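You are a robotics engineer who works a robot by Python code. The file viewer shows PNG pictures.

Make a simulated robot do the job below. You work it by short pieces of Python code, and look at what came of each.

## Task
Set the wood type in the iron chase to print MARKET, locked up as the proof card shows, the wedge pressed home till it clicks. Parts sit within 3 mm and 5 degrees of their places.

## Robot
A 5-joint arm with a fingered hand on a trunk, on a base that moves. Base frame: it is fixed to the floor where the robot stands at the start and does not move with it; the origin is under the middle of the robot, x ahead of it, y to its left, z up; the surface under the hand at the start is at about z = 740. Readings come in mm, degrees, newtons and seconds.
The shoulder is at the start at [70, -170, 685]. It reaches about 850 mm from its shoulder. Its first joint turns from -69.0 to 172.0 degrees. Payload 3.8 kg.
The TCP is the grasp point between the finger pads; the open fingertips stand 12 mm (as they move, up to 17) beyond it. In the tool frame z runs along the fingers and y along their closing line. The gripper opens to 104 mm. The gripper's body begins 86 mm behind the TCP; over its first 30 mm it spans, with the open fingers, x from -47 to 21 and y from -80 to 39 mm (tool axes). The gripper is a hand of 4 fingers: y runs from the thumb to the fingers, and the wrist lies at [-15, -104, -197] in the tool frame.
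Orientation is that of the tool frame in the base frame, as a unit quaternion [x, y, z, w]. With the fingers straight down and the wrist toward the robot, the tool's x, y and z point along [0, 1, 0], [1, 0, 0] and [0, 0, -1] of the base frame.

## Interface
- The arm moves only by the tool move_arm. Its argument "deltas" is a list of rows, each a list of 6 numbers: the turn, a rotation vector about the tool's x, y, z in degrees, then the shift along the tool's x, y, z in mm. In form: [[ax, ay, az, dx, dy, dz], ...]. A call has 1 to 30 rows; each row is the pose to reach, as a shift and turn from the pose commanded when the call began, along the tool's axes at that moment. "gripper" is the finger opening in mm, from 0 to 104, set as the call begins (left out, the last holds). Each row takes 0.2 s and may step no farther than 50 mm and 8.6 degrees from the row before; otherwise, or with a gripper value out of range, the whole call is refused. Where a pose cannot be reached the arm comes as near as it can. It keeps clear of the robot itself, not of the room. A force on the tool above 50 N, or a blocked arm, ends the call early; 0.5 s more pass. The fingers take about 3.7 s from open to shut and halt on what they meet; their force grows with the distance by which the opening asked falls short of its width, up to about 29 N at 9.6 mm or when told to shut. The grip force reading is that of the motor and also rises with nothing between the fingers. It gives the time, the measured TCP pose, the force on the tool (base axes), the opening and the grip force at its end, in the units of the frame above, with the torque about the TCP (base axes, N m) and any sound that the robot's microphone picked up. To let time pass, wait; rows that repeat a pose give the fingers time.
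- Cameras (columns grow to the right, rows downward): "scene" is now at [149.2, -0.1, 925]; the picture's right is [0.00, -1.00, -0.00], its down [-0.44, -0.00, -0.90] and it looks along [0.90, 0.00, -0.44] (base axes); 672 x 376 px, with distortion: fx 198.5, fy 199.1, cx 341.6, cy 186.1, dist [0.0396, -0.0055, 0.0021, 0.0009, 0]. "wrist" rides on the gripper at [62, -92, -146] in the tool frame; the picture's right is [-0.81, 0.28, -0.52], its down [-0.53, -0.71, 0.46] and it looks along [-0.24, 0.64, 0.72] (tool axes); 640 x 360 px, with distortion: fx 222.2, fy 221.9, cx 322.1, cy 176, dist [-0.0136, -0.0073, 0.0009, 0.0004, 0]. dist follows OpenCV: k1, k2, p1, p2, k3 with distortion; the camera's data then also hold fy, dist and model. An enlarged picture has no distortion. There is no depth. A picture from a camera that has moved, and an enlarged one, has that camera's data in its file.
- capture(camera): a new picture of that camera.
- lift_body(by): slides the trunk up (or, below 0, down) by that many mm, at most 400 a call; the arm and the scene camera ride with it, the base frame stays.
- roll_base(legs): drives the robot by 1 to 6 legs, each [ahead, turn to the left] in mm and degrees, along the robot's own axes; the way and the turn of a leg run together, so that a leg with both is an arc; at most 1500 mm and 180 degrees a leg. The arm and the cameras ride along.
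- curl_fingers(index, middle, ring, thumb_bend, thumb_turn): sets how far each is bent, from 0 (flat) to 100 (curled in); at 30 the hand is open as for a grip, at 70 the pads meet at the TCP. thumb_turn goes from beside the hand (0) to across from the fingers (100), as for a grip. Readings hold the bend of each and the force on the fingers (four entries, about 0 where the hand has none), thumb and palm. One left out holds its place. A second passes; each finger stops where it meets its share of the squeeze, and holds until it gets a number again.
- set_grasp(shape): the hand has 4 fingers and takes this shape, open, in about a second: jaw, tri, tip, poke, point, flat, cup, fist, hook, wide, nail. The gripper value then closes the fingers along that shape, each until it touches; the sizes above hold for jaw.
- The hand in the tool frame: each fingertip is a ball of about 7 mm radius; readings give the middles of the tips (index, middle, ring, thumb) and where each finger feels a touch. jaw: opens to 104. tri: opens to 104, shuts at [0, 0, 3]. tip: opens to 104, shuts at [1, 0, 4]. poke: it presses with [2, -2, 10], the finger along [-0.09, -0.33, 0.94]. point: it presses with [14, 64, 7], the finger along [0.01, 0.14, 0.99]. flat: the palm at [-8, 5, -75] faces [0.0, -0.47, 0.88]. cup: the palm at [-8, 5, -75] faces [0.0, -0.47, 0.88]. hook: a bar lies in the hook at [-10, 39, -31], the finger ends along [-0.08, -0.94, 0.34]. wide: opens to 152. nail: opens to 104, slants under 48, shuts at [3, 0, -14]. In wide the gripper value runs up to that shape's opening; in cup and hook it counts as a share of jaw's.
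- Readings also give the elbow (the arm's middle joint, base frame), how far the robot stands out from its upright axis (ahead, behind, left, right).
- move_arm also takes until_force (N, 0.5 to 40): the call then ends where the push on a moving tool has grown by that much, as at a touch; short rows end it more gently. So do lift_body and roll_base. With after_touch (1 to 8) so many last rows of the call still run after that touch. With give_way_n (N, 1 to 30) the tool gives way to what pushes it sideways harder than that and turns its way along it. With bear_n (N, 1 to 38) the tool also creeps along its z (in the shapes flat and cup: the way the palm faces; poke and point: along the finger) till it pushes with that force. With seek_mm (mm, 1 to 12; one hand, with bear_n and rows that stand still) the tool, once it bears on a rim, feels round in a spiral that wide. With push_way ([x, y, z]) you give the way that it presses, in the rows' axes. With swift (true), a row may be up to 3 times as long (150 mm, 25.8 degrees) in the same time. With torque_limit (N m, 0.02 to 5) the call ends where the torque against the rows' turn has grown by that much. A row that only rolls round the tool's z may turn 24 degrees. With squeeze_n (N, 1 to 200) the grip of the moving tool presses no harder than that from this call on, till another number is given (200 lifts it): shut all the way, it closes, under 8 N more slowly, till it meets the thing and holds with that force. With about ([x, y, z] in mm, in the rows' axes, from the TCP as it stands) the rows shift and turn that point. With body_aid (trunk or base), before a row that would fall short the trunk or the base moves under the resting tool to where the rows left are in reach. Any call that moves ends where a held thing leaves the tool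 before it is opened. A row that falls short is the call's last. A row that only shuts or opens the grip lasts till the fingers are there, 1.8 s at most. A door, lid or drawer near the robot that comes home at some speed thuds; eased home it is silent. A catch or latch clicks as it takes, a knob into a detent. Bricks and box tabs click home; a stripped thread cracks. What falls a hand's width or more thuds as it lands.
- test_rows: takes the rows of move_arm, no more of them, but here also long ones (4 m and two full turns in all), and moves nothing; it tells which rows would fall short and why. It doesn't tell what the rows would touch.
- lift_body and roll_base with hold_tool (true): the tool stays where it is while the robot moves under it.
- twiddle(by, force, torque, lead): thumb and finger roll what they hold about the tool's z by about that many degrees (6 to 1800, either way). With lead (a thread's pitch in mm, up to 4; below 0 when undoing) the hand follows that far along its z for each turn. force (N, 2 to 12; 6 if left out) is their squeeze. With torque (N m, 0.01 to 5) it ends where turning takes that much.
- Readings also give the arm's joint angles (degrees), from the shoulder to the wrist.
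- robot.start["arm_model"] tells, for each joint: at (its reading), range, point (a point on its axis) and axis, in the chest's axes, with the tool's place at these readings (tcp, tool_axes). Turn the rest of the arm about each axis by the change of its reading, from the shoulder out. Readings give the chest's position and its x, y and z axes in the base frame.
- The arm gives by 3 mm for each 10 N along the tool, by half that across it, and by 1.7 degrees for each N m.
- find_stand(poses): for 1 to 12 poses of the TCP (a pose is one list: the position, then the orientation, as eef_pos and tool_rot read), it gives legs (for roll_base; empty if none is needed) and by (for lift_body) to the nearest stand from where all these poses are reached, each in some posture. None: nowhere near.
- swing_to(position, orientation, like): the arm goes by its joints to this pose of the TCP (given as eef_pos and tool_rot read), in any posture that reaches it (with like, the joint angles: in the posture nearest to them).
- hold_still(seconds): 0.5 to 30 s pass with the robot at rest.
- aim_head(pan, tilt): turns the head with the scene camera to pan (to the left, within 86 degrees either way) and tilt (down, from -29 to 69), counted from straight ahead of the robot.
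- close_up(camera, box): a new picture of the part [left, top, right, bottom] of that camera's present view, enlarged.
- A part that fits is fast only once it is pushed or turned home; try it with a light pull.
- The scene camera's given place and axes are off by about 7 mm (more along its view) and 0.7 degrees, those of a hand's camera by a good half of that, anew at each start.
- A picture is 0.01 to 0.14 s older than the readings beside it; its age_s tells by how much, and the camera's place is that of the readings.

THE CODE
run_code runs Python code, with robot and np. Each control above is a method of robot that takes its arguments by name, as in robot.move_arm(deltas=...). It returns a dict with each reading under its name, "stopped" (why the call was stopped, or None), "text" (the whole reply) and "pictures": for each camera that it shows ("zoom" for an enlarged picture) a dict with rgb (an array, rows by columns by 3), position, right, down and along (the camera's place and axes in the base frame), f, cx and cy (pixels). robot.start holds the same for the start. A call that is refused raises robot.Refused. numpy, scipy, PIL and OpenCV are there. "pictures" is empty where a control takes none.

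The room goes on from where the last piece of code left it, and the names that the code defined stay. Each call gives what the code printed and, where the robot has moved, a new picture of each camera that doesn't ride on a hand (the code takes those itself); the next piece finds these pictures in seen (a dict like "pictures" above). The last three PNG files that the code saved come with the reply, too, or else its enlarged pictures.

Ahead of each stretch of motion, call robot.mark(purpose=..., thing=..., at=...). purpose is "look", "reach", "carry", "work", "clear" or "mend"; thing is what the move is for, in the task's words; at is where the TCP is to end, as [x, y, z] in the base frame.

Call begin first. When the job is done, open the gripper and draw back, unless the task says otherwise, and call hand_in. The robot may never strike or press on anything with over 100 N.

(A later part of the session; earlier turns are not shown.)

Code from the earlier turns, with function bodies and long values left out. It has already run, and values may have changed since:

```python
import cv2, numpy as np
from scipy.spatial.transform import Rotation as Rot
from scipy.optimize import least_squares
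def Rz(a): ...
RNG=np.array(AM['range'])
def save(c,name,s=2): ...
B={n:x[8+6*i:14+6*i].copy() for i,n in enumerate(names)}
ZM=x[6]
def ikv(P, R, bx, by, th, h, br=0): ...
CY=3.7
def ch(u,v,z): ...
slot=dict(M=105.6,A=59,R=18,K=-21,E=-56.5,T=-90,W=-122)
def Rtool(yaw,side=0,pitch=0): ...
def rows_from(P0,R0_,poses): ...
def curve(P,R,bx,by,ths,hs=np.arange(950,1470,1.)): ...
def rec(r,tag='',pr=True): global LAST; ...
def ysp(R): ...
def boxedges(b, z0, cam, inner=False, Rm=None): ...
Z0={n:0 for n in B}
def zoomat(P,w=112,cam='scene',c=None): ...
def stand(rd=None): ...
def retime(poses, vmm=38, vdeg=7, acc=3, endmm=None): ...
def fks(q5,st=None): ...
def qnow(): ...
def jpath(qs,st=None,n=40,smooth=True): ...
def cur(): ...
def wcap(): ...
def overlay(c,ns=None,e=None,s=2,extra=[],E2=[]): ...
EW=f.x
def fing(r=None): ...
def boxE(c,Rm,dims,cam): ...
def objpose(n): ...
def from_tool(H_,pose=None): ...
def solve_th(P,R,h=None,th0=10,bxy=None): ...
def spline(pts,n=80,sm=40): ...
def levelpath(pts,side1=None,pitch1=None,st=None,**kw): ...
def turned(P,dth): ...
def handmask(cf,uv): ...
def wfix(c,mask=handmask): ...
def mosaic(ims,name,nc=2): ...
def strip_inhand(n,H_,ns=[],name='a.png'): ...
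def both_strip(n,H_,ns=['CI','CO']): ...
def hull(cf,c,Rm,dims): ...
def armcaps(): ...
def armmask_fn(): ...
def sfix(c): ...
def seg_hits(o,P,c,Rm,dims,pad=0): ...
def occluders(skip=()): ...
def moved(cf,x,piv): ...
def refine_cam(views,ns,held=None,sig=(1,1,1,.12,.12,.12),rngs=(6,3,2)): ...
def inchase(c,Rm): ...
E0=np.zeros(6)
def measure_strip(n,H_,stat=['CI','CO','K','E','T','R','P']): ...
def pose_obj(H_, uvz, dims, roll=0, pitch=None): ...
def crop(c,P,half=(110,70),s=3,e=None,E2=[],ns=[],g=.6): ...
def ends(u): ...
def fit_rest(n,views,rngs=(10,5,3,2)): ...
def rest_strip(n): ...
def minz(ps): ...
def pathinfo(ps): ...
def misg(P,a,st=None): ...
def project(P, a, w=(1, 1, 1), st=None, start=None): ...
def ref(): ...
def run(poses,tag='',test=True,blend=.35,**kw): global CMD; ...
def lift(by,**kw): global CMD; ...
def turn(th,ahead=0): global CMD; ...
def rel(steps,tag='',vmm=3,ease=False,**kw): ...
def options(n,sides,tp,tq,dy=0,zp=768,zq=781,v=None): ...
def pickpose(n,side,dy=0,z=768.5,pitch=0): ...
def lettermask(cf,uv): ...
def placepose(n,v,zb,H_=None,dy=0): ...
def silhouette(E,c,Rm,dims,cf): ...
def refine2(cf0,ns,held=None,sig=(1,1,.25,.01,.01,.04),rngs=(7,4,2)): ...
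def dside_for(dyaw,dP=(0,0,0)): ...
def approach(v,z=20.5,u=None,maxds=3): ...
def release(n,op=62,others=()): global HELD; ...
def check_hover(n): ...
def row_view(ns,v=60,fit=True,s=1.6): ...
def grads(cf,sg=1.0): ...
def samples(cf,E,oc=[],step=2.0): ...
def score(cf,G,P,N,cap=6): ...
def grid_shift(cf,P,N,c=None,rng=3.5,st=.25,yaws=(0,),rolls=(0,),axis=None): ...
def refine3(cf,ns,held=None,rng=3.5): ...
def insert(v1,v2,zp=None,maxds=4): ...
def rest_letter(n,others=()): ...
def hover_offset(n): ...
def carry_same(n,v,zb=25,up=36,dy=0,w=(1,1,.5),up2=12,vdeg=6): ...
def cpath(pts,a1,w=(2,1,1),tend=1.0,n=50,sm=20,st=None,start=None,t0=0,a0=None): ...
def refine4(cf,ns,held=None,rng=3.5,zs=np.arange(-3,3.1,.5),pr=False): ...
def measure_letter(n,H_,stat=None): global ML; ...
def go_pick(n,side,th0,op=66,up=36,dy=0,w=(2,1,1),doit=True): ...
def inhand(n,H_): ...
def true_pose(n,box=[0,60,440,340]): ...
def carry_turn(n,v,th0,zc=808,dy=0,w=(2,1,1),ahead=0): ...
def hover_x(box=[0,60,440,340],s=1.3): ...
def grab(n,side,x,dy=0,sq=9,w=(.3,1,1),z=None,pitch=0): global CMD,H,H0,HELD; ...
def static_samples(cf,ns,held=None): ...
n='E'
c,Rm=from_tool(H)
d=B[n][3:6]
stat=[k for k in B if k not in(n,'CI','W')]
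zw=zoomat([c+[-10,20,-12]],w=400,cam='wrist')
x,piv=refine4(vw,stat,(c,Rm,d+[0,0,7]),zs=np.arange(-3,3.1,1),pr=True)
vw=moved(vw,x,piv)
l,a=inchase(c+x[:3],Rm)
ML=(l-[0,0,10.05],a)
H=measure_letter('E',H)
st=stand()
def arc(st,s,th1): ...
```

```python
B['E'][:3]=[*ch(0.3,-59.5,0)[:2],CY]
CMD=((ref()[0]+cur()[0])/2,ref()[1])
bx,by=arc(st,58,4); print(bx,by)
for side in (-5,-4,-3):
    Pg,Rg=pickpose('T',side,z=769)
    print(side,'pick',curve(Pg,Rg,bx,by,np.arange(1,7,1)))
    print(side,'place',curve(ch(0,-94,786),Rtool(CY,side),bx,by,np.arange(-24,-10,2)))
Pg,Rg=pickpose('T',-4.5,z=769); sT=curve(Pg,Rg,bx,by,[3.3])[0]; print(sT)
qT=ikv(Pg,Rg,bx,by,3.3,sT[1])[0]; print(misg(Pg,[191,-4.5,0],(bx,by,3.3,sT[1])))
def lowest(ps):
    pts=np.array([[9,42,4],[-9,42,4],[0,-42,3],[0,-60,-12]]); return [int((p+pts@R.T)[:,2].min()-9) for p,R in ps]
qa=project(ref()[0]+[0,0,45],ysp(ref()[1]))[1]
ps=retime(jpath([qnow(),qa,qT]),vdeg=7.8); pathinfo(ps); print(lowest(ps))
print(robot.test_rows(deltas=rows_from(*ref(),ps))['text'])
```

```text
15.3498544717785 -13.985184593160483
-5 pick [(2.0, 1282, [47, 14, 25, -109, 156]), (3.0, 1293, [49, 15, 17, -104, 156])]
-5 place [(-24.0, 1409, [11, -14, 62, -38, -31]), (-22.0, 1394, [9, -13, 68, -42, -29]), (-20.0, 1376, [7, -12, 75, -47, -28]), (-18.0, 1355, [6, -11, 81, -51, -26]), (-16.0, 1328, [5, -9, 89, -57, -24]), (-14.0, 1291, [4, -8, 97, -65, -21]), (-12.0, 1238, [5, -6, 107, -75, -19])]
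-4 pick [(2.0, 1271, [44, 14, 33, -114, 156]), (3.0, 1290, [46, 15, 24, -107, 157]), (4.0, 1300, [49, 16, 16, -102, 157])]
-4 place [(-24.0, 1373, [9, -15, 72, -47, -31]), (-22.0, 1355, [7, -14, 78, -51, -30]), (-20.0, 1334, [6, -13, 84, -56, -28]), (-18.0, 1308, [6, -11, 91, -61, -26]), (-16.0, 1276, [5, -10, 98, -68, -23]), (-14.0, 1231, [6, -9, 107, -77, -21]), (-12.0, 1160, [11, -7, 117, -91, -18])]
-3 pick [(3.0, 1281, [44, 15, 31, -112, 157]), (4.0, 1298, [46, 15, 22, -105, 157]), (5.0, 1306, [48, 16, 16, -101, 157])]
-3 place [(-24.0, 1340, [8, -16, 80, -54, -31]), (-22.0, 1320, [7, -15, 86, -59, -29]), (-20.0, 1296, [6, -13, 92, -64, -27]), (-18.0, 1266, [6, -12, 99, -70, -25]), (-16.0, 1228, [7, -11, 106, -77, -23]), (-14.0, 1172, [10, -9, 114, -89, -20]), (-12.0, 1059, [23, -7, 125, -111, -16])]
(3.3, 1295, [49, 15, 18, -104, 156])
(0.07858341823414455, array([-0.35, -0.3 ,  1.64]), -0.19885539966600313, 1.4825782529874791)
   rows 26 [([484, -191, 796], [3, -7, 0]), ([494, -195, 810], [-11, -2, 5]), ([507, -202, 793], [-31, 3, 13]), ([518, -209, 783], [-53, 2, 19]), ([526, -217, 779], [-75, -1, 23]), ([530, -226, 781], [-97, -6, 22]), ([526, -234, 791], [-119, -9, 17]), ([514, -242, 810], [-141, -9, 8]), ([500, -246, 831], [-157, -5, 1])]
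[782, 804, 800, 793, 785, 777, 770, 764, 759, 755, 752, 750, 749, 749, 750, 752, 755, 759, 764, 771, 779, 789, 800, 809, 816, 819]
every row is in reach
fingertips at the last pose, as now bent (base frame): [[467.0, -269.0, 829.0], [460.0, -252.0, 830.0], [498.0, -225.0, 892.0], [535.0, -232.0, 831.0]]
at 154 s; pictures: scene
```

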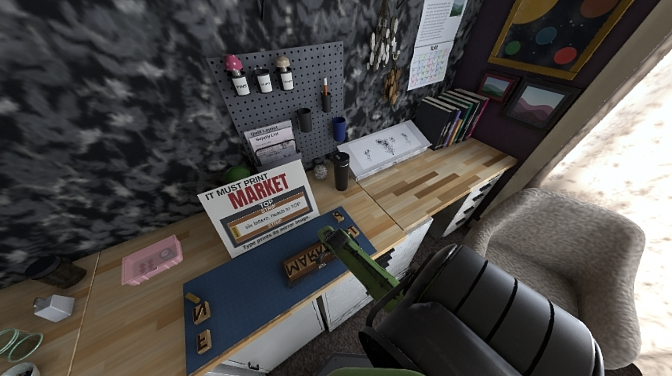

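```python
R5=RNG[[0,1,3,5,6]]
def hpath(q0,q1,pts,n=60,sm=10,t0=.06,t1=1.0,st=None):
    Q=spline([fks(q0,st)[0]]+list(pts)+[fks(q1,st)[0]],n=n,sm=sm); out=[]; q=np.array(q0,float); qs=[]
    for t,p in zip(np.linspace(0,1,n),Q):
        ql=q0+(q1-q0)*np.clip((t-t0)/(t1-t0),0,1)
        f=least_squares(lambda q:np.r_[fks(q,st)[0]-p,(q-ql)*[.02,.02,.02,.04,1]],np.clip(q,R5[:,0]+3.1,R5[:,1]-3.1),bounds=(R5[:,0]+3,R5[:,1]-3)); q=f.x; out.append(fks(q,st)[:2]); qs.append(q)
    return out,np.array(qs)
def tpath(q0,q1,zmid,n=60,t0=.08,t1=1.0,tz=.2,tz1=.25,st=None):
    # joint 7 turns evenly; the TCP goes straight in plan, and rises to zmid
    p0,p1=fks(q0,st)[0],fks(q1,st)[0]; out=[]; qs=[]; q=np.array(q0,float); sn=lambda x:np.sin(np.clip(x,0,1)*np.pi/2)
    for t in np.linspace(0,1,n):
        s=np.clip((t-t0)/(t1-t0),0,1); s=s-.5*np.sin(2*np.pi*s)/(2*np.pi)
        p=p0+(p1-p0)*s; p[2]=zmid+(p0[2]-zmid)*(1-sn(t/tz))+(p1[2]-zmid)*(1-sn((1-t)/tz1)); ql=q0+(q1-q0)*s
        f=least_squares(lambda q:np.r_[fks(q,st)[0]-p,(q-ql)*[.02,.02,.02,.03,1]],np.clip(q,R5[:,0]+3.1,R5[:,1]-3.1),bounds=(R5[:,0]+3,R5[:,1]-3)); q=f.x; out.append(fks(q,st)[:2]); qs.append(q)
    return out,np.array(qs)
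bx,by=arc(st,58,2.8); sT=curve(Pg,Rg,bx,by,[2.8])[0]; print(sT); qT=ikv(Pg,Rg,bx,by,2.8,sT[1])[0]
q0=ikv(*ref(),*stand())[0]
dn,qs=tpath(q0,qT,838); ps=retime(dn,vdeg=7.8); pathinfo(ps); print(lowest(ps)); print(qs[::8].round())
print(robot.test_rows(deltas=rows_from(*ref(),ps))['text'])
```

```text
(2.8, 1290, [47, 15, 22, -106, 156])
   rows 27 [([484, -190, 798], [4, -7, -1]), ([486, -196, 838], [-9, 1, -1]), ([488, -203, 838], [-30, 7, 7]), ([490, -209, 838], [-52, 7, 15]), ([492, -215, 838], [-73, 0, 20]), ([493, -218, 838], [-90, -15, 22]), ([495, -223, 838], [-111, -24, 15]), ([497, -231, 838], [-135, -18, 5]), ([500, -239, 838], [-153, -8, 0])]
[784, 807, 823, 824, 823, 821, 819, 817, 815, 813, 812, 811, 810, 809, 808, 808, 808, 809, 811, 814, 816, 818, 820, 822, 823, 824, 824]
[[  -2.   14.   88.  -52.   13.]
 [  -5.   16.   99.  -55.   17.]
 [  -3.   17.   99.  -62.   32.]
 [   2.   18.   96.  -75.   55.]
 [  14.   17.   83.  -98.   85.]
 [  41.   15.   35. -109.  115.]
 [  45.   15.   26. -108.  138.]
 [  47.   15.   23. -107.  152.]]
every row is in reach
fingertips at the last pose, as now bent (base frame): [[469.0, -264.0, 834.0], [462.0, -247.0, 835.0], [500.0, -220.0, 897.0], [537.0, -227.0, 836.0]]
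at 154 s; pictures: scene
```

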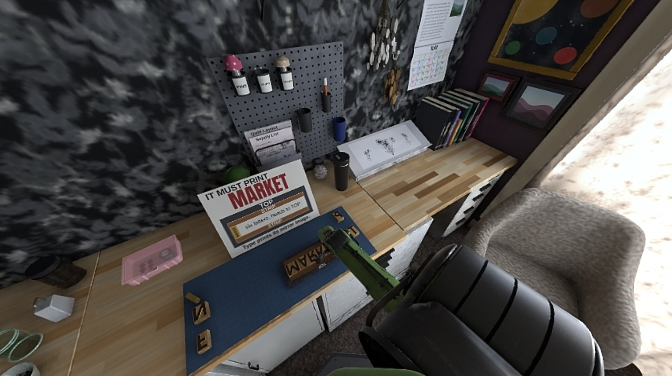

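```python
robot.mark(purpose='reach',thing='letter T',at=Pg.round().tolist())
run(ps,'swing',gripper=68); turn(2.8,ahead=58); fing()
x,i0=hover_x([100,60,540,350],1.6)
print('true',cur()[0]+x[:3],'want',Pg)
vs=row_view('MARKE',v=20); mosaic([i0,crop(vs,ch(0,10,765),(170,110),2.2,E0,ns=['M','A','R','K','E'])],'a.png')
```

```text
swing t 159.9 stop: None | P [501.1, -241.2, 838.9] ysp [-158.    -4.6    0.1] F [0.0, 0.3, -1.0] w 69.7 gf 0.1 h 1359.2 base [-41.7, -24.6, 13.4] q [47.9, 14.8, 0.0, 20.6, 0.0, -105.5, 155.8]
   extra {"joints allow a turn about the tool's z of": [0.0, 0.0]}
   read-cmd [ 0.7 -0.3  0.6] [ 0.1 -0.2  0.1]
roll t 161.4 stop: None | P [507.4, -333.2, 839.5] ysp [-169.    -4.5    0. ] F [0.4, -0.8, -0.2] w 69.7 gf 0.1 h 1360.4 base [17.0, -12.7, 2.6] q [47.0, 14.8, 0.0, 22.5, 0.0, -106.4, 156.0]
   tips [[9.0, 41.0, 4.7], [-9.2, 41.7, 3.7], [-25.0, -7.1, -55.2], [-0.1, -42.2, 2.6]] bend [44.0, 44.0, 95.0, 43.0, 99.0] ff [0.0, 0.0, 0.1, 0.0, 0.0, 0.1] M [-0.01, 0.0, 0.0]
   cam d [ 4.   -0.75 -1.  ] score 5.58 558
true [ 511.4  -333.95  838.5 ] want [ 507.36 -330.04  769.  ]
   cam d [-0.39 -1.39  0.02  0.   -0.   -0.01] n 251
at 161 s; pictures: scene
```

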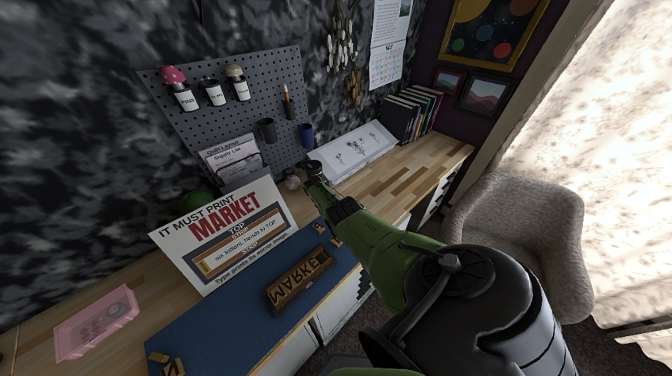

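View /workdir/runs/start0/a.png

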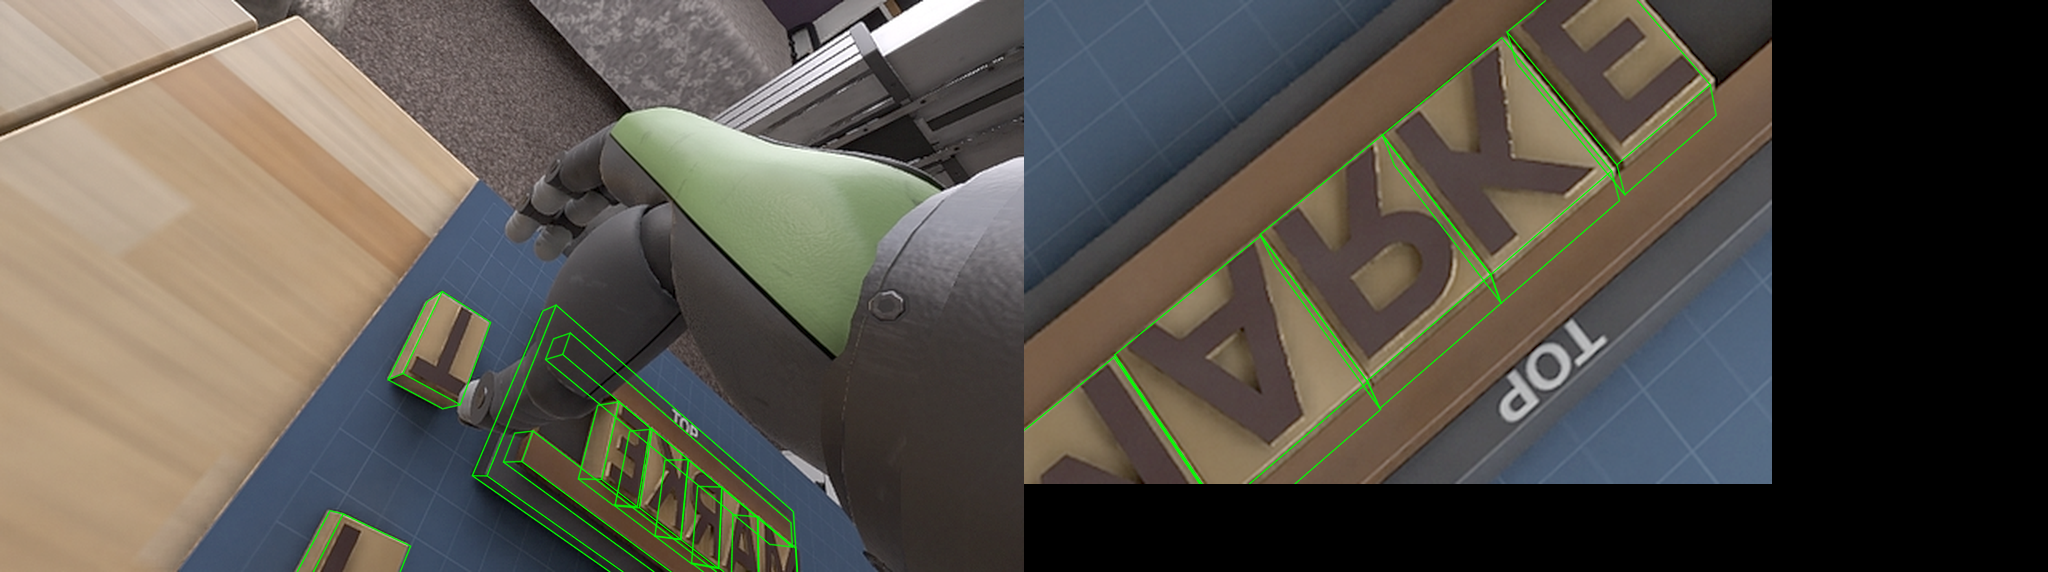

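```python
P,R=cur(); CMD=(P+x[:3]*[.9,.9,.5],ref()[1])
a=ysp(Rg); run(retime(cpath([[Pg[0],Pg[1],CMD[0][2]]],a,w=(.3,1,1),start=ref()),vmm=6),'centre',blend=0)
Pe=CMD[0].copy(); dz=769.0-(Pe[2]+cur()[0][2])/2
lift(dz); print(hover_offset('T'), (cur()[0]-Pg).round(1))
assert abs(cur()[0][2]-769)<2
rec(robot.move_arm(deltas=[[0]*6],gripper=0,squeeze_n=10),'grip'); fing()
HELD='T'; c,Rm=objpose('T'); P,R=cur(); Pe[2]=(769+P[2])/2; H0=(R.T@(c-Pe),R.T@Rm); print(H0[0])
H=inhand('T',H0)
```

```text
path margin 8.1 end [-169.    -4.4   -0.1] [  47.   15.   23. -107.  156.]
centre t 163.0 stop: None | P [504.3, -329.5, 838.0] ysp [-168.9   -4.3   -0.2] F [-0.1, -0.3, -0.5] w 69.7 gf 0.1 h 1360.1 base [17.0, -12.7, 2.6] q [45.5, 14.4, 0.0, 25.6, 0.0, -108.3, 156.4]
   extra {"joints allow a turn about the tool's z of": [0.0, 0.0]}
   read-cmd [-3.1  0.5 -1. ] [ 0.1  0.2 -0.1]
lift t 164.4 stop: None | P [504.0, -327.2, 770.5] ysp [-168.9   -4.3   -0.2] F [-0.3, -0.3, -1.2] w 69.7 gf 0.1 h 1290.3 base [17.0, -12.7, 2.6] q [45.2, 14.4, 0.0, 26.1, 0.0, -108.6, 156.4]
   offset [-1.25  0.    0.  ] 0.5 5.8
(array([-1.25,  0.  ,  0.  ]), np.float64(0.5)) [-3.4  2.8  1.5]
grip t 166.9 stop: None | P [502.9, -329.6, 769.6] ysp [-168.9   -4.3   -0.3] F [-0.2, -0.8, 1.5] w 43.5 gf 9.8 h 1290.3 base [17.0, -12.7, 2.6] q [45.6, 14.4, 0.0, 25.2, 0.0, -108.0, 156.4]
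   extra {'mean force': [0.03, 0.04, 0.2], 'touch': [[8.6, 21.7, 3.7], [-7.4, 22.0, 3.6], None, [0.0, -28.1, 3.0]], "joints allow a turn about the tool's z of": [0.0, 0.0]}
   tips [[8.3, 27.6, 4.1], [-8.5, 26.3, 4.6], [-24.9, -5.9, -66.3], [0.6, -34.3, 3.0]] bend [55.0, 55.0, 100.0, 53.0, 100.0] ff [4.5, 5.8, 0.0, 0.0, 10.0, 0.0] M [-0.04, 0.07, 0.01]
[ 0.57 -1.26 11.08]
   in hand 5.82 [ 2. -1.  0.] 0.0 [ 1.93 -3.03 10.97]
at 167 s; pictures: scene, b.png
```

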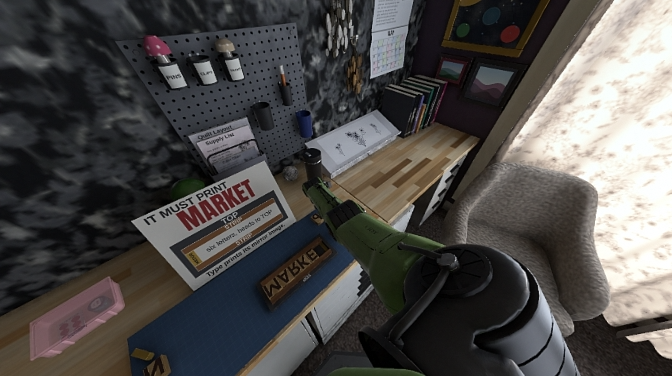

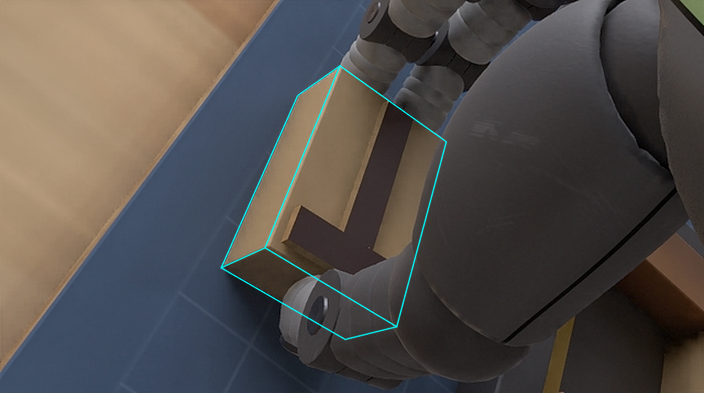

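```python
Hc=(H[0],H0[1]); Pp,Rp=placepose('T',-94,16,Hc)
robot.mark(purpose='carry',thing='letter T',at=Pp.round().tolist())
CMD=cur(); lift(45)
th,q,mg,m=solve_th(Pp,Rp,th0=-17); print(th,q,mg)
turn(th); fing()
Pp,Rp=placepose('T',-97.5,27,Hc); a,q1_,mg,m=project(Pp,ysp(Rp),(.3,1,.3)); print(a,q1_)
q0=project(*((ref()[0],ysp(ref()[1]))))[1]
dn,qs=tpath(q0,q1_,830,t0=0.02,t1=.9,tz=.25,tz1=.2); ps=retime(dn,vdeg=7.9); pathinfo(ps)
def lowobj(ps,n):
    d=B[n][3:6]; C=np.array([[a,b,-1] for a in(-1,1) for b in(-1,1)])*d/2
    return [int(min((from_tool(Hc,p)[0]+C@from_tool(Hc,p)[1].T)[:,2])) for p in ps]
print(lowobj(ps,'T'),lowest(ps)); print(robot.test_rows(deltas=rows_from(*ref(),ps))['text'])
```

```text
lift t 168.1 stop: None | P [506.0, -329.1, 813.8] ysp [-168.9   -4.3   -0.1] F [0.5, -0.1, -0.5] w 43.5 gf 10.2 h 1335.3 base [17.0, -12.7, 2.6] q [45.7, 14.4, 0.0, 25.1, 0.0, -107.9, 156.4]
   extra {'touch': [[9.1, 21.8, 4.1], [-8.2, 22.0, 3.5], None, [0.1, -27.9, 3.4]]}
-20.080760946431088 [  6.5  -12.58  84.24 -55.23 -27.94] 10.422488366462417
roll t 169.8 stop: None | P [343.2, -493.5, 814.4] ysp [168.3  -4.4  -0.3] F [-0.3, -1.1, 0.0] w 43.2 gf 9.7 h 1335.3 base [14.1, -12.8, -19.9] q [45.7, 14.4, 0.0, 25.1, 0.0, -108.0, 156.3]
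   extra {'touch': [[9.5, 22.0, 4.5], [-7.6, 21.8, 3.6], None, [0.4, -27.7, 3.1]]}
   tips [[8.3, 27.6, 4.1], [-7.6, 26.1, 4.0], [-25.1, -4.7, -65.0], [0.6, -34.3, 3.0]] bend [55.0, 55.0, 100.0, 53.0, 100.0] ff [4.3, 5.4, 0.0, 0.1, 9.8, 0.1] M [-0.02, -0.01, 0.03]
[ 3.8  -4.38 -0.31] [  6.88 -12.58  86.04 -57.41 -27.98]
   rows 31 [([345, -490, 818], [170, -6, -1]), ([360, -463, 829], [-174, -19, 2]), ([377, -434, 830], [-151, -29, 12]), ([393, -405, 830], [-125, -31, 27]), ([407, -380, 830], [-102, -21, 36]), ([418, -360, 830], [-85, -6, 35]), ([431, -337, 830], [-66, 6, 28]), ([446, -309, 830], [-45, 10, 18]), ([464, -278, 830], [-23, 8, 7]), ([483, -243, 829], [-3, -1, -2]), ([489, -232, 799], [4, -4, 0])]
[796, 799, 802, 802, 802, 800, 799, 797, 796, 796, 795, 795, 795, 796, 797, 799, 799, 798, 798, 798, 799, 799, 800, 801, 803, 804, 806, 806, 800, 786, 777] [804, 808, 811, 811, 810, 808, 805, 802, 799, 797, 794, 792, 791, 791, 791, 792, 794, 795, 796, 798, 800, 802, 805, 808, 810, 813, 816, 815, 808, 794, 785]
Traceback (most recent call last):
  File "code89", line 13, in <module>
    print(lowobj(ps,'T'),lowest(ps)); print(robot.test_rows(deltas=rows_from(*ref(),ps))['text'])
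                                            ~~~~~~~~~~~~~~~^^^^^^^^^^^^^^^^^^^^^^^^^^^^^
Refused: the rows must be a list of 1 to 30 entries
at 170 s; pictures: scene
```

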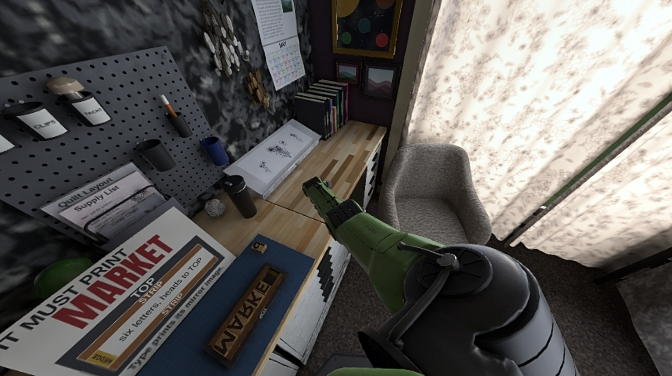

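```python
ps=retime(dn,vdeg=8.25); print(len(ps))
run(ps,'carry'); fing()
H=measure_letter('T',H)
```

```text
30
would fall short: row 26, 27, 28, 29, 30 (row 26: the arm can't take that pose from this posture; short by 15.0 mm and 353.0 degrees; no clear posture reaches the last pose from here; with body_aid the robot looks for a place from which the rows are in reach)
fingertips at the last pose, as now bent (base frame): [[516.0, -222.0, 794.0], [517.0, -239.0, 795.0], [486.0, -253.0, 865.0], [456.0, -235.0, 795.0]]
Traceback (most recent call last):
  File "code90", line 3, in <module>
    run(ps,'carry'); fing()
    ~~~^^^^^^^^^^^^
  File "code44", line 11, in run
    if 'every row is in reach' not in t['text']: print(t['text']); raise RuntimeError('short')
                                                                   ^^^^^^^^^^^^^^^^^^^^^^^^^^^
RuntimeError: short
at 170 s; pictures: scene
```

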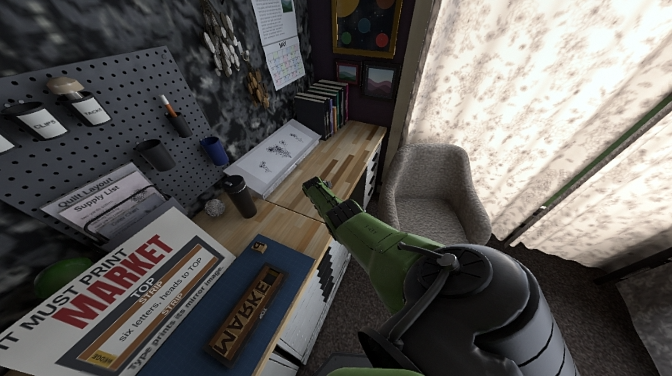

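```python
def rows_from(P0,R0_,poses):
    out=[]; prev=np.zeros(3)
    for P,R in poses:
        v=np.degrees(Rot.from_matrix(R0_.T@R).as_rotvec()); nv=np.linalg.norm(v)
        if nv>90:
            v2=v*(1-360/nv)
            if np.linalg.norm(v2-prev)<np.linalg.norm(v-prev): v=v2
        prev=v; out.append([*v.tolist(),*(R0_.T@(np.array(P)-P0)).tolist()])
    return out
run(ps,'carry'); fing()
H=measure_letter('T',H)
```

```text
would fall short: row 27, 28, 29, 30 (row 27: the arm would meet the robot's body; short by 11.0 mm and 7.0 degrees; no clear posture reaches the last pose from here; with body_aid the robot looks for a place from which the rows are in reach)
fingertips at the last pose, as now bent (base frame): [[516.0, -222.0, 794.0], [517.0, -239.0, 795.0], [486.0, -253.0, 865.0], [456.0, -235.0, 795.0]]
Traceback (most recent call last):
  File "code91", line 11, in <module>
    run(ps,'carry'); fing()
    ~~~^^^^^^^^^^^^
  File "code44", line 11, in run
    if 'every row is in reach' not in t['text']: print(t['text']); raise RuntimeError('short')
                                                                   ^^^^^^^^^^^^^^^^^^^^^^^^^^^
RuntimeError: short
at 170 s; pictures: scene
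```

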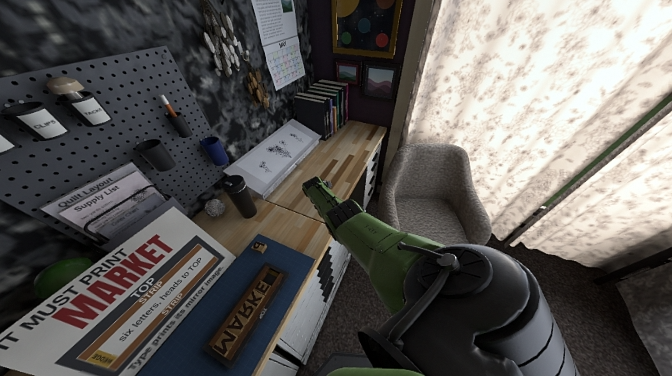

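```python
def okq(qb):
    qa=np.array([max(qb[0],10),5,*qb[2:]],float)
    pz=[fks(qnow()+(qa-qnow())*t)[:2] for t in np.linspace(0,1,22)[1:]]+[fks(qa+(np.array(qb)-qa)*t)[:2] for t in np.linspace(0,1,5)[1:]]
    t=robot.test_rows(deltas=rows_from(*fks(qnow())[:2],pz))['text']; return 'every row is in reach' in t,t.split('\n')[0][:130]
for q1 in (3,10,17,25):
    for q2 in (-4,-6,-8,-10,-12,-14,-16):
        o,t=okq([q1,q2,105,-75,-20])
        if not o: print(q1,q2,t); break
st=stand()
for side in (-4.4,-6,-8,-10):
    print(side,curve(ch(1,-95,786),Rtool(CY,side),st[0],st[1],[-20,-14,-12,-10,-8,-6,-4,0,10,20,30,35,40,45]))
```

```text
3 -12 would fall short: row 25 (row 25: the arm would meet the robot's body; short by 16.0 mm and 2.0 degrees; no clear posture reaches 
10 -12 would fall short: row 25 (row 25: the arm would meet the robot's body; short by 17.0 mm and 2.0 degrees; no clear posture reaches 
17 -12 would fall short: row 25 (row 25: the arm would meet the robot's body; short by 20.0 mm and 2.0 degrees; no clear posture reaches 
25 -14 would fall short: row 25 (row 25: the arm would meet the robot's body; short by 18.0 mm and 2.0 degrees; the last pose is in reach
-4.4 [(-20.0, 1343, [7, -12, 82, -54, -28]), (-14.0, 1242, [6, -8, 105, -75, -21]), (-12.0, 1173, [10, -7, 115, -88, -18]), (30.0, 1235, [-54, 80, 123, -52, 98]), (30.0, 1390, [-29, 35, 92, -36, 50])]
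-6 [(-20.0, 1417, [10, -11, 63, -37, -27]), (-14.0, 1347, [4, -7, 86, -53, -22]), (-12.0, 1304, [3, -6, 96, -62, -19]), (-10.0, 1228, [5, -4, 110, -77, -17]), (20.0, 1462, [-11, 20, 71, -27, 24]), (30.0, 1228, [-55, 83, 125, -55, 101]), (30.0, 1355, [-32, 40, 101, -43, 54])]
-8 [(-4.0, 1364, [0, 2, 88, -50, -10]), (0.0, 1425, [0, 5, 74, -37, -5]), (10.0, 1425, [-6, 14, 79, -37, 10]), (20.0, 1391, [-17, 25, 91, -42, 28]), (30.0, 1324, [-34, 44, 108, -50, 57])]
-10 [(0.0, 1249, [-2, 7, 112, -73, -4]), (10.0, 1342, [-10, 17, 99, -54, 11]), (20.0, 1343, [-20, 28, 102, -52, 30]), (30.0, 1302, [-35, 47, 112, -55, 59])]
at 170 s; pictures: scene
```

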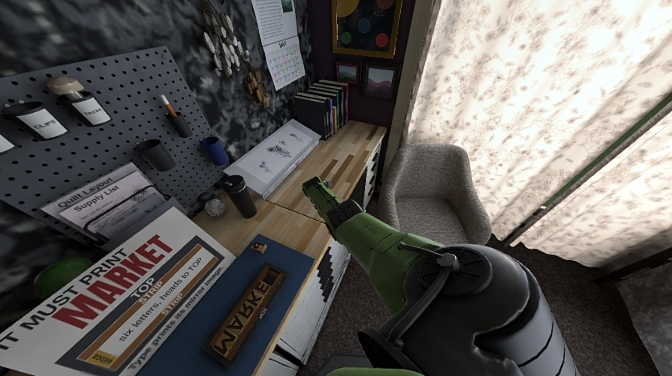

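```python
turn(-14.5)
Pp,Rp=placepose('T',-97.5,27,Hc); a,q1_,mg,m=project(Pp,ysp(Rp),(.3,1,.3)); print(a,q1_)
q0=project(*((ref()[0],ysp(ref()[1]))))[1]
dn,qs=tpath(q0,q1_,830,t0=0.02,t1=.9,tz=.25,tz1=.2); ps=retime(dn,vdeg=8.1); print(len(ps),lowobj(ps,'T'),lowest(ps))
assert min(lowobj(ps,'T'))>774
run(ps,'carry'); fing()
H=measure_letter('T',H)
```

```text
roll t 171.0 stop: None | P [390.2, -458.3, 813.7] ysp [173.9  -4.2  -0.2] F [-0.5, -0.3, -0.2] w 43.2 gf 10.0 h 1334.6 base [15.2, -15.2, -14.8] q [45.8, 14.5, 0.0, 24.9, 0.0, -107.9, 156.3]
   extra {'touch': [[9.2, 22.4, 4.1], [-7.6, 22.6, 3.8], None, [0.4, -27.2, 2.7]]}
[ 3.71 -5.78 -0.25] [  4.58  -7.73  90.19 -57.87 -22.17]
29 [796, 799, 802, 802, 801, 800, 798, 797, 796, 795, 795, 796, 797, 798, 800, 799, 799, 799, 799, 799, 800, 802, 803, 805, 806, 806, 800, 785, 776] [804, 808, 811, 811, 810, 807, 804, 801, 798, 796, 794, 793, 793, 794, 795, 797, 797, 799, 801, 803, 805, 808, 810, 813, 816, 815, 809, 795, 784]
carry t 177.3 stop: None | P [489.7, -233.0, 799.4] ysp [ 3.4 -5.7 -0.3] F [-0.3, -0.2, 0.0] w 43.4 gf 10.0 h 1336.5 base [15.2, -15.2, -14.8] q [4.5, -7.6, 0.0, 90.3, 0.0, -57.8, -21.8]
   extra {'touch': [[8.8, 22.2, 4.3], [-9.0, 20.4, 2.5], None, [-0.2, -30.1, 2.7]], "joints allow a turn about the tool's z of": [0.0, 0.0]}
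   read-cmd [ 0.5 -0.9  0.8] [-0.3  0.1 -0.1]
   tips [[9.2, 25.2, 4.0], [-8.5, 26.1, 2.7], [-24.8, -4.0, -65.6], [0.6, -34.3, 3.0]] bend [55.0, 56.0, 100.0, 53.0, 100.0] ff [4.5, 5.9, 0.0, 0.0, 10.5, 0.1] M [0.01, 0.02, 0.01]
   in hand 5.56 [-0.25 -0.5   0.  ] 0.0 1.0
   cam d [ 0.25 -1.75 -3.  ] score 5.11 595
   cam d [-0.  -1.5 -0. ] score 5.56 155
   in chase u,v,zbottom [   0.45 -100.94   24.72] ypr [-0.42 -0.01 -0.34] in tool [ 1.45 -3.31 11.13]
at 177 s; pictures: scene, a.png
```

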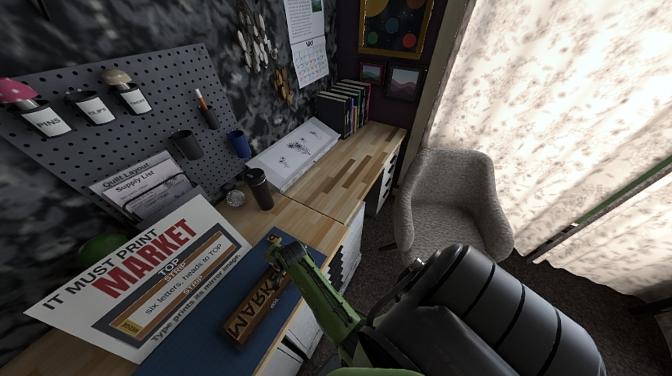

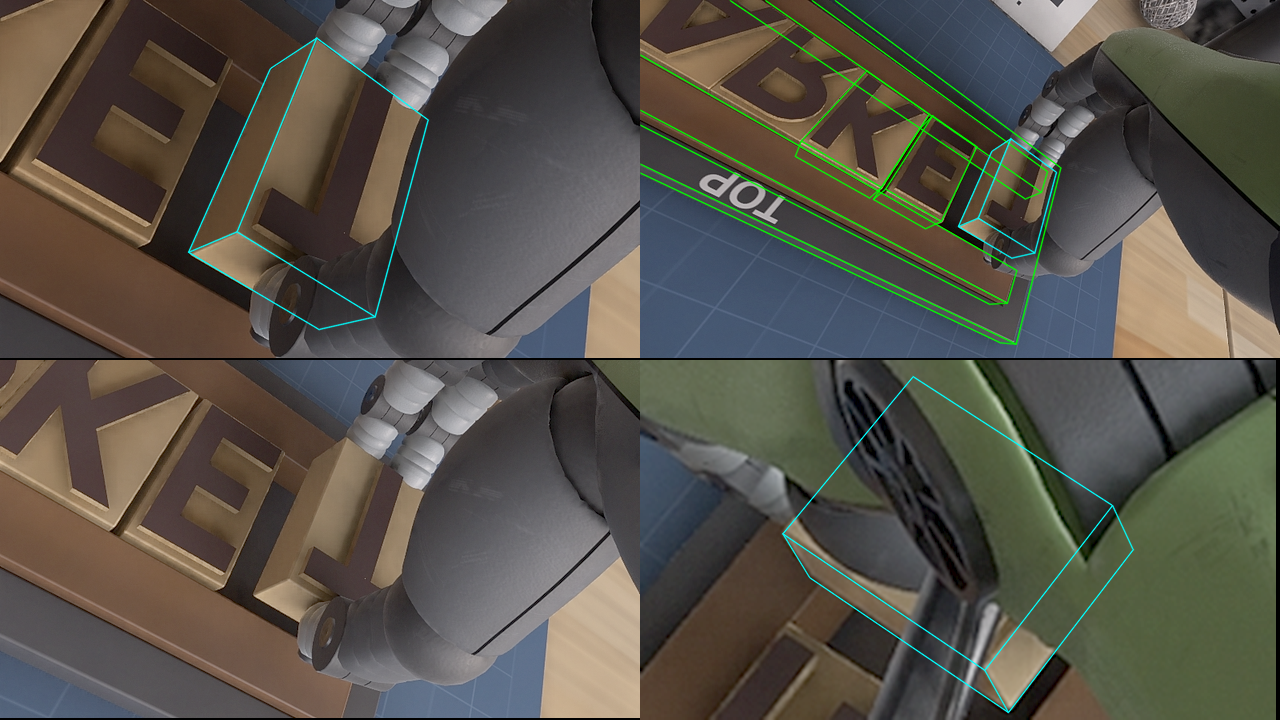

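```python
insert(-97.5,-90.8,zp=786.5)
B['E'][:3]=[*ch(0.2,-57.5,0)[:2],CY]
H=measure_letter('T',H)
```

```text
[[-0.25, 3.44, -4.43, -0.0], [-0.25, 3.44, -12.65, -0.13], [-0.25, 10.14, -12.65, 0.57]]
in t 179.6 stop: None | P [487.3, -222.2, 788.2] ysp [ 4.  -5.3 -0.2] F [0.0, -0.7, 0.5] w 43.4 gf 10.1 h 1336.5 base [15.2, -15.2, -14.8] q [4.2, -8.4, 0.0, 88.1, 0.0, -55.7, -22.6]
   extra {'touch': [[8.6, 21.1, 5.2], [-8.9, 20.6, 3.2], None, [0.5, -28.8, 3.0]], "joints allow a turn about the tool's z of": [0.0, 0.0]}
   read-cmd [-1.2  0.1  1.9] [ 0.  -0.1  0.1]
   tips [[9.2, 25.2, 4.0], [-8.5, 26.1, 2.7], [-24.8, -4.0, -65.6], [0.6, -34.3, 3.0]] bend [55.0, 56.0, 100.0, 53.0, 100.0] ff [4.4, 6.1, 0.1, 0.0, 10.5, 0.0] M [-0.02, -0.02, 0.04]
   in hand 5.68 [ 0.75 -2.5   0.  ] -0.5 -2.0
   cam d [-0.25 -0.5  -1.5 ] score 5.13 550
   cam d [-0.  -1.5 -0. ] score 5.64 150
   in chase u,v,zbottom [ -1.1  -91.23  15.08] ypr [-0.27  0.09 -2.93] in tool [-1.09 -2.74 11.32]
at 180 s; pictures: scene, a.png
```

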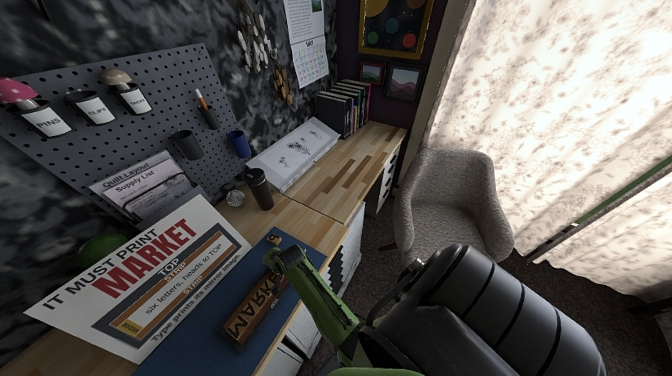

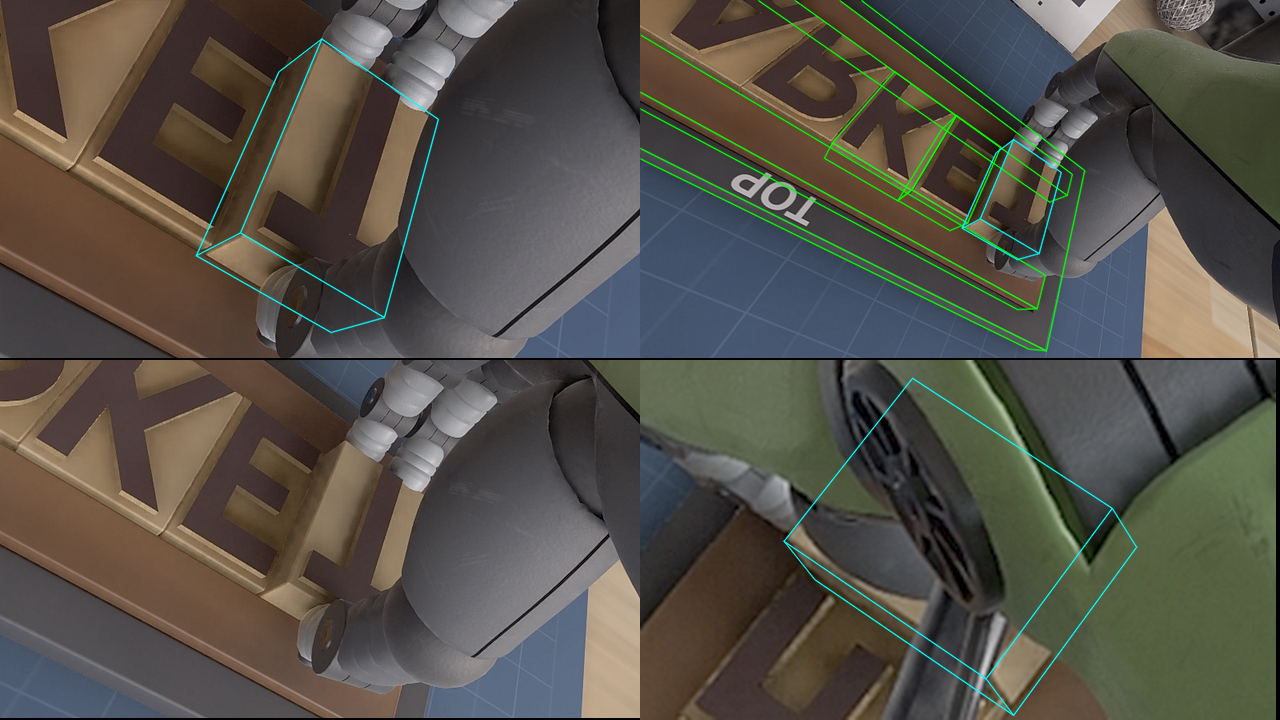

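```python
r=rel([(0.3,0,-2.0)],'in',vmm=1.1); fing()
assert r['ft_force'][2]<3
release('T')
st=stand(); slot['W']=-119.5
for side in (0,-3,-6):
    print(side,'pick',curve([*B['W'][:2],770],Rtool(B['W'][2],side),st[0],st[1],np.arange(40,62,2.5)))
    print(side,'place',curve(ch(1,-119.5,786),Rtool(CY,side),st[0],st[1],np.arange(-26,-8,2)))
```

```text
in t 180.3 stop: None | P [489.4, -221.4, 785.6] ysp [ 4.  -5.2 -0.1] F [0.3, -1.3, -0.1] w 43.4 gf 10.0 h 1336.5 base [15.2, -15.2, -14.8] q [4.4, -8.4, 0.0, 87.4, 0.0, -55.3, -22.5]
   extra {'touch': [[9.5, 20.9, 3.2], [-8.9, 21.2, 2.1], None, [-0.2, -29.6, 3.3]], "joints allow a turn about the tool's z of": [0.0, 0.0]}
   read-cmd [1.  0.9 0.7] [0.1 0.  0.1]
   tips [[9.2, 25.2, 4.0], [-8.5, 26.1, 2.7], [-24.8, -4.0, -65.6], [0.6, -34.3, 3.0]] bend [55.0, 56.0, 100.0, 53.0, 100.0] ff [4.4, 6.3, 0.1, 0.1, 10.7, 0.0] M [0.02, 0.02, 0.01]
open t 181.7 stop: None | P [489.4, -221.1, 785.6] ysp [ 4.  -5.2 -0.1] F [-0.6, -0.4, 1.3] w 62.5 gf 0.1 h 1336.5 base [15.2, -15.2, -14.8] q [4.4, -8.4, 0.0, 87.4, 0.0, -55.3, -22.5]
   extra {'mean force': [0.04, -0.24, 0.02], "joints allow a turn about the tool's z of": [0.0, 0.0]}
   tips [[8.5, 37.8, 4.0], [-9.2, 38.6, 3.9], [-25.4, -7.3, -56.0], [-0.3, -39.1, 3.2]] bend [46.0, 47.0, 96.0, 46.0, 100.0] ff [0.0, 0.1, 0.0, 0.0, 0.0, 0.1] M [-0.02, 0.0, -0.02]
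   cam d [-1.  -0.5 -0. ] score 4.8 306
0 pick [(52.5, 1052, [32, 8, 105, -101, 11]), (55.0, 1208, [18, 10, 92, -74, 16]), (57.5, 1277, [15, 12, 82, -61, 19]), (60.0, 1323, [13, 13, 74, -52, 22])]
0 place [(-26.0, 1189, [15, -18, 102, -84, -30]), (-24.0, 1148, [17, -17, 108, -92, -27]), (-22.0, 1084, [23, -15, 115, -104, -24])]
-3 pick [(57.5, 1135, [21, 14, 102, -89, 16]), (60.0, 1211, [15, 16, 94, -75, 20])]
-3 place [(-26.0, 1279, [10, -17, 89, -66, -33]), (-24.0, 1251, [10, -15, 96, -72, -31]), (-22.0, 1217, [11, -14, 102, -79, -28]), (-20.0, 1172, [14, -13, 109, -88, -26]), (-18.0, 1099, [20, -11, 117, -102, -22])]
-6 pick [(60.0, 1083, [25, 17, 108, -99, 16])]
-6 place [(-26.0, 1373, [11, -14, 69, -46, -33]), (-24.0, 1354, [10, -13, 76, -50, -32]), (-22.0, 1331, [8, -12, 83, -56, -30]), (-20.0, 1303, [8, -11, 90, -61, -28]), (-18.0, 1266, [8, -10, 98, -69, -26]), (-16.0, 1214, [9, -8, 107, -79, -23]), (-14.0, 1121, [16, -6, 119, -98, -20])]
at 182 s; pictures: scene, a.png
```

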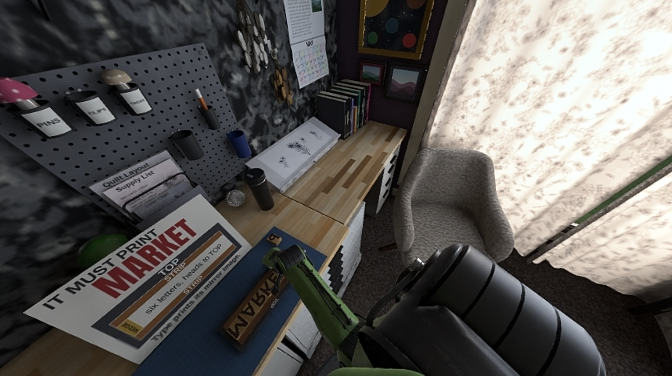

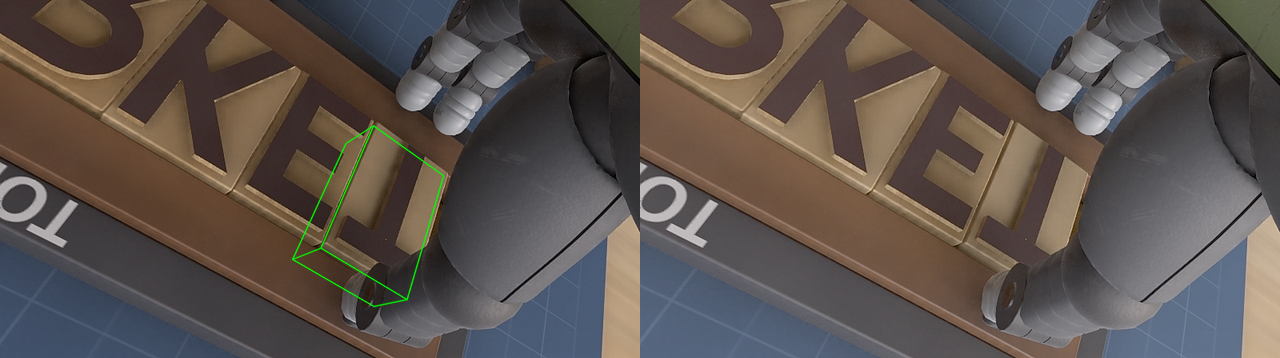

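```python
B['T'][:3]=[*ch(-0.6,-91.8,0)[:2],CY]
for side in (-6,-4,-2,0,2,4,6):
    print(side,'pick',curve([*B['W'][:2],770],Rtool(B['W'][2],side),st[0],st[1],[40,45,50,55,60,65]))
    print(side,'place',[c_ for c_ in curve(ch(1,-120,786),Rtool(CY,side),st[0],st[1],[20,25,30,35,40,45,50]) if c_[2][1]<70])
```

```text
-6 pick [(60.0, 1083, [25, 17, 108, -99, 16]), (65.0, 1221, [11, 21, 95, -75, 26])]
-6 place [(30.0, 1386, [-30, 38, 92, -35, 52])]
-4 pick [(60.0, 1174, [17, 16, 99, -82, 19]), (65.0, 1271, [10, 20, 87, -65, 27])]
-4 place [(30.0, 1269, [-50, 69, 115, -45, 87])]
-2 pick [(55.0, 1059, [30, 11, 106, -101, 13]), (60.0, 1248, [14, 15, 89, -68, 21]), (65.0, 1324, [10, 18, 77, -54, 27])]
-2 place [(30.0, 1276, [-49, 68, 113, -42, 87])]
0 pick [(55.0, 1208, [18, 10, 92, -74, 16]), (60.0, 1323, [13, 13, 74, -52, 22]), (65.0, 1383, [12, 16, 61, -40, 27])]
0 place [(30.0, 1283, [-49, 66, 111, -38, 87]), (35.0, 1413, [-34, 39, 83, -22, 62])]
2 pick [(50.0, 1063, [31, 5, 103, -98, 10]), (55.0, 1331, [17, 8, 68, -49, 17]), (60.0, 1412, [20, 11, 45, -30, 21]), (65.0, 1457, [28, 14, 18, -11, 24])]
2 place [(30.0, 1288, [-49, 66, 110, -35, 87]), (35.0, 1380, [-39, 46, 90, -24, 70])]
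4 pick [(50.0, 1380, [24, 3, 48, -35, 12])]
4 place [(30.0, 1293, [-49, 65, 108, -32, 88]), (35.0, 1370, [-41, 48, 92, -23, 74])]
6 pick []
6 place [(30.0, 1297, [-49, 64, 106, -28, 88]), (35.0, 1365, [-43, 50, 92, -20, 77]), (40.0, 1452, [-32, 37, 68, -6, 66])]
at 182 s; pictures: none, as the robot has not moved
```

```python
CMD=((ref()[0]+cur()[0])/2,ref()[1])
ZG=770.2
th=go_pick('W',2,55,op=58,up=42)
zs=zoomat([ch(0,-80,765)],w=100); vs=sfix(zs); vs=moved(vs,*refine3(vs,['CO','SA','SB','M','A','R','K','E'],rng=2.5))
mosaic([crop(vs,ch(0,-100,765),(90,70),4,E0,ns=['T','E','CI']),crop(vs,ch(0,-100,765),(90,70),4,E0)],'c.png')
w=wcap(); save(overlay(w,e=EW,s=1.6,ns=[]),'d.png',1)
```

```text
55.18135653447163 [ 17.42   8.43  66.14 -47.46  16.76] 31.42938903428613
   path margin 14.3 end [-31.2   1.8  -0.1] [ 16.   9.  76. -57.  17.]
   rows 9 [([489, -222, 796], [4, -5, 0]), ([500, -288, 817], [-11, -2, 0]), ([514, -376, 812], [-27, 1, 0])]
swing t 184.0 stop: None | P [517.2, -400.2, 809.0] ysp [-31.3   1.9  -0.1] F [-0.4, -0.7, -0.7] w 57.9 gf 0.0 h 1336.5 base [15.2, -15.2, -14.8] q [16.2, 9.1, 0.0, 76.4, 0.0, -56.5, 17.7]
   extra {"joints allow a turn about the tool's z of": [0.0, 0.0]}
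   read-cmd [-0.5  0.1 -1.5] [-0.2  0.1 -0.1]
   cam d [-0.5 -1.5 -0. ] score 5.33 556
at 184 s; pictures: scene, c.png, d.png
```

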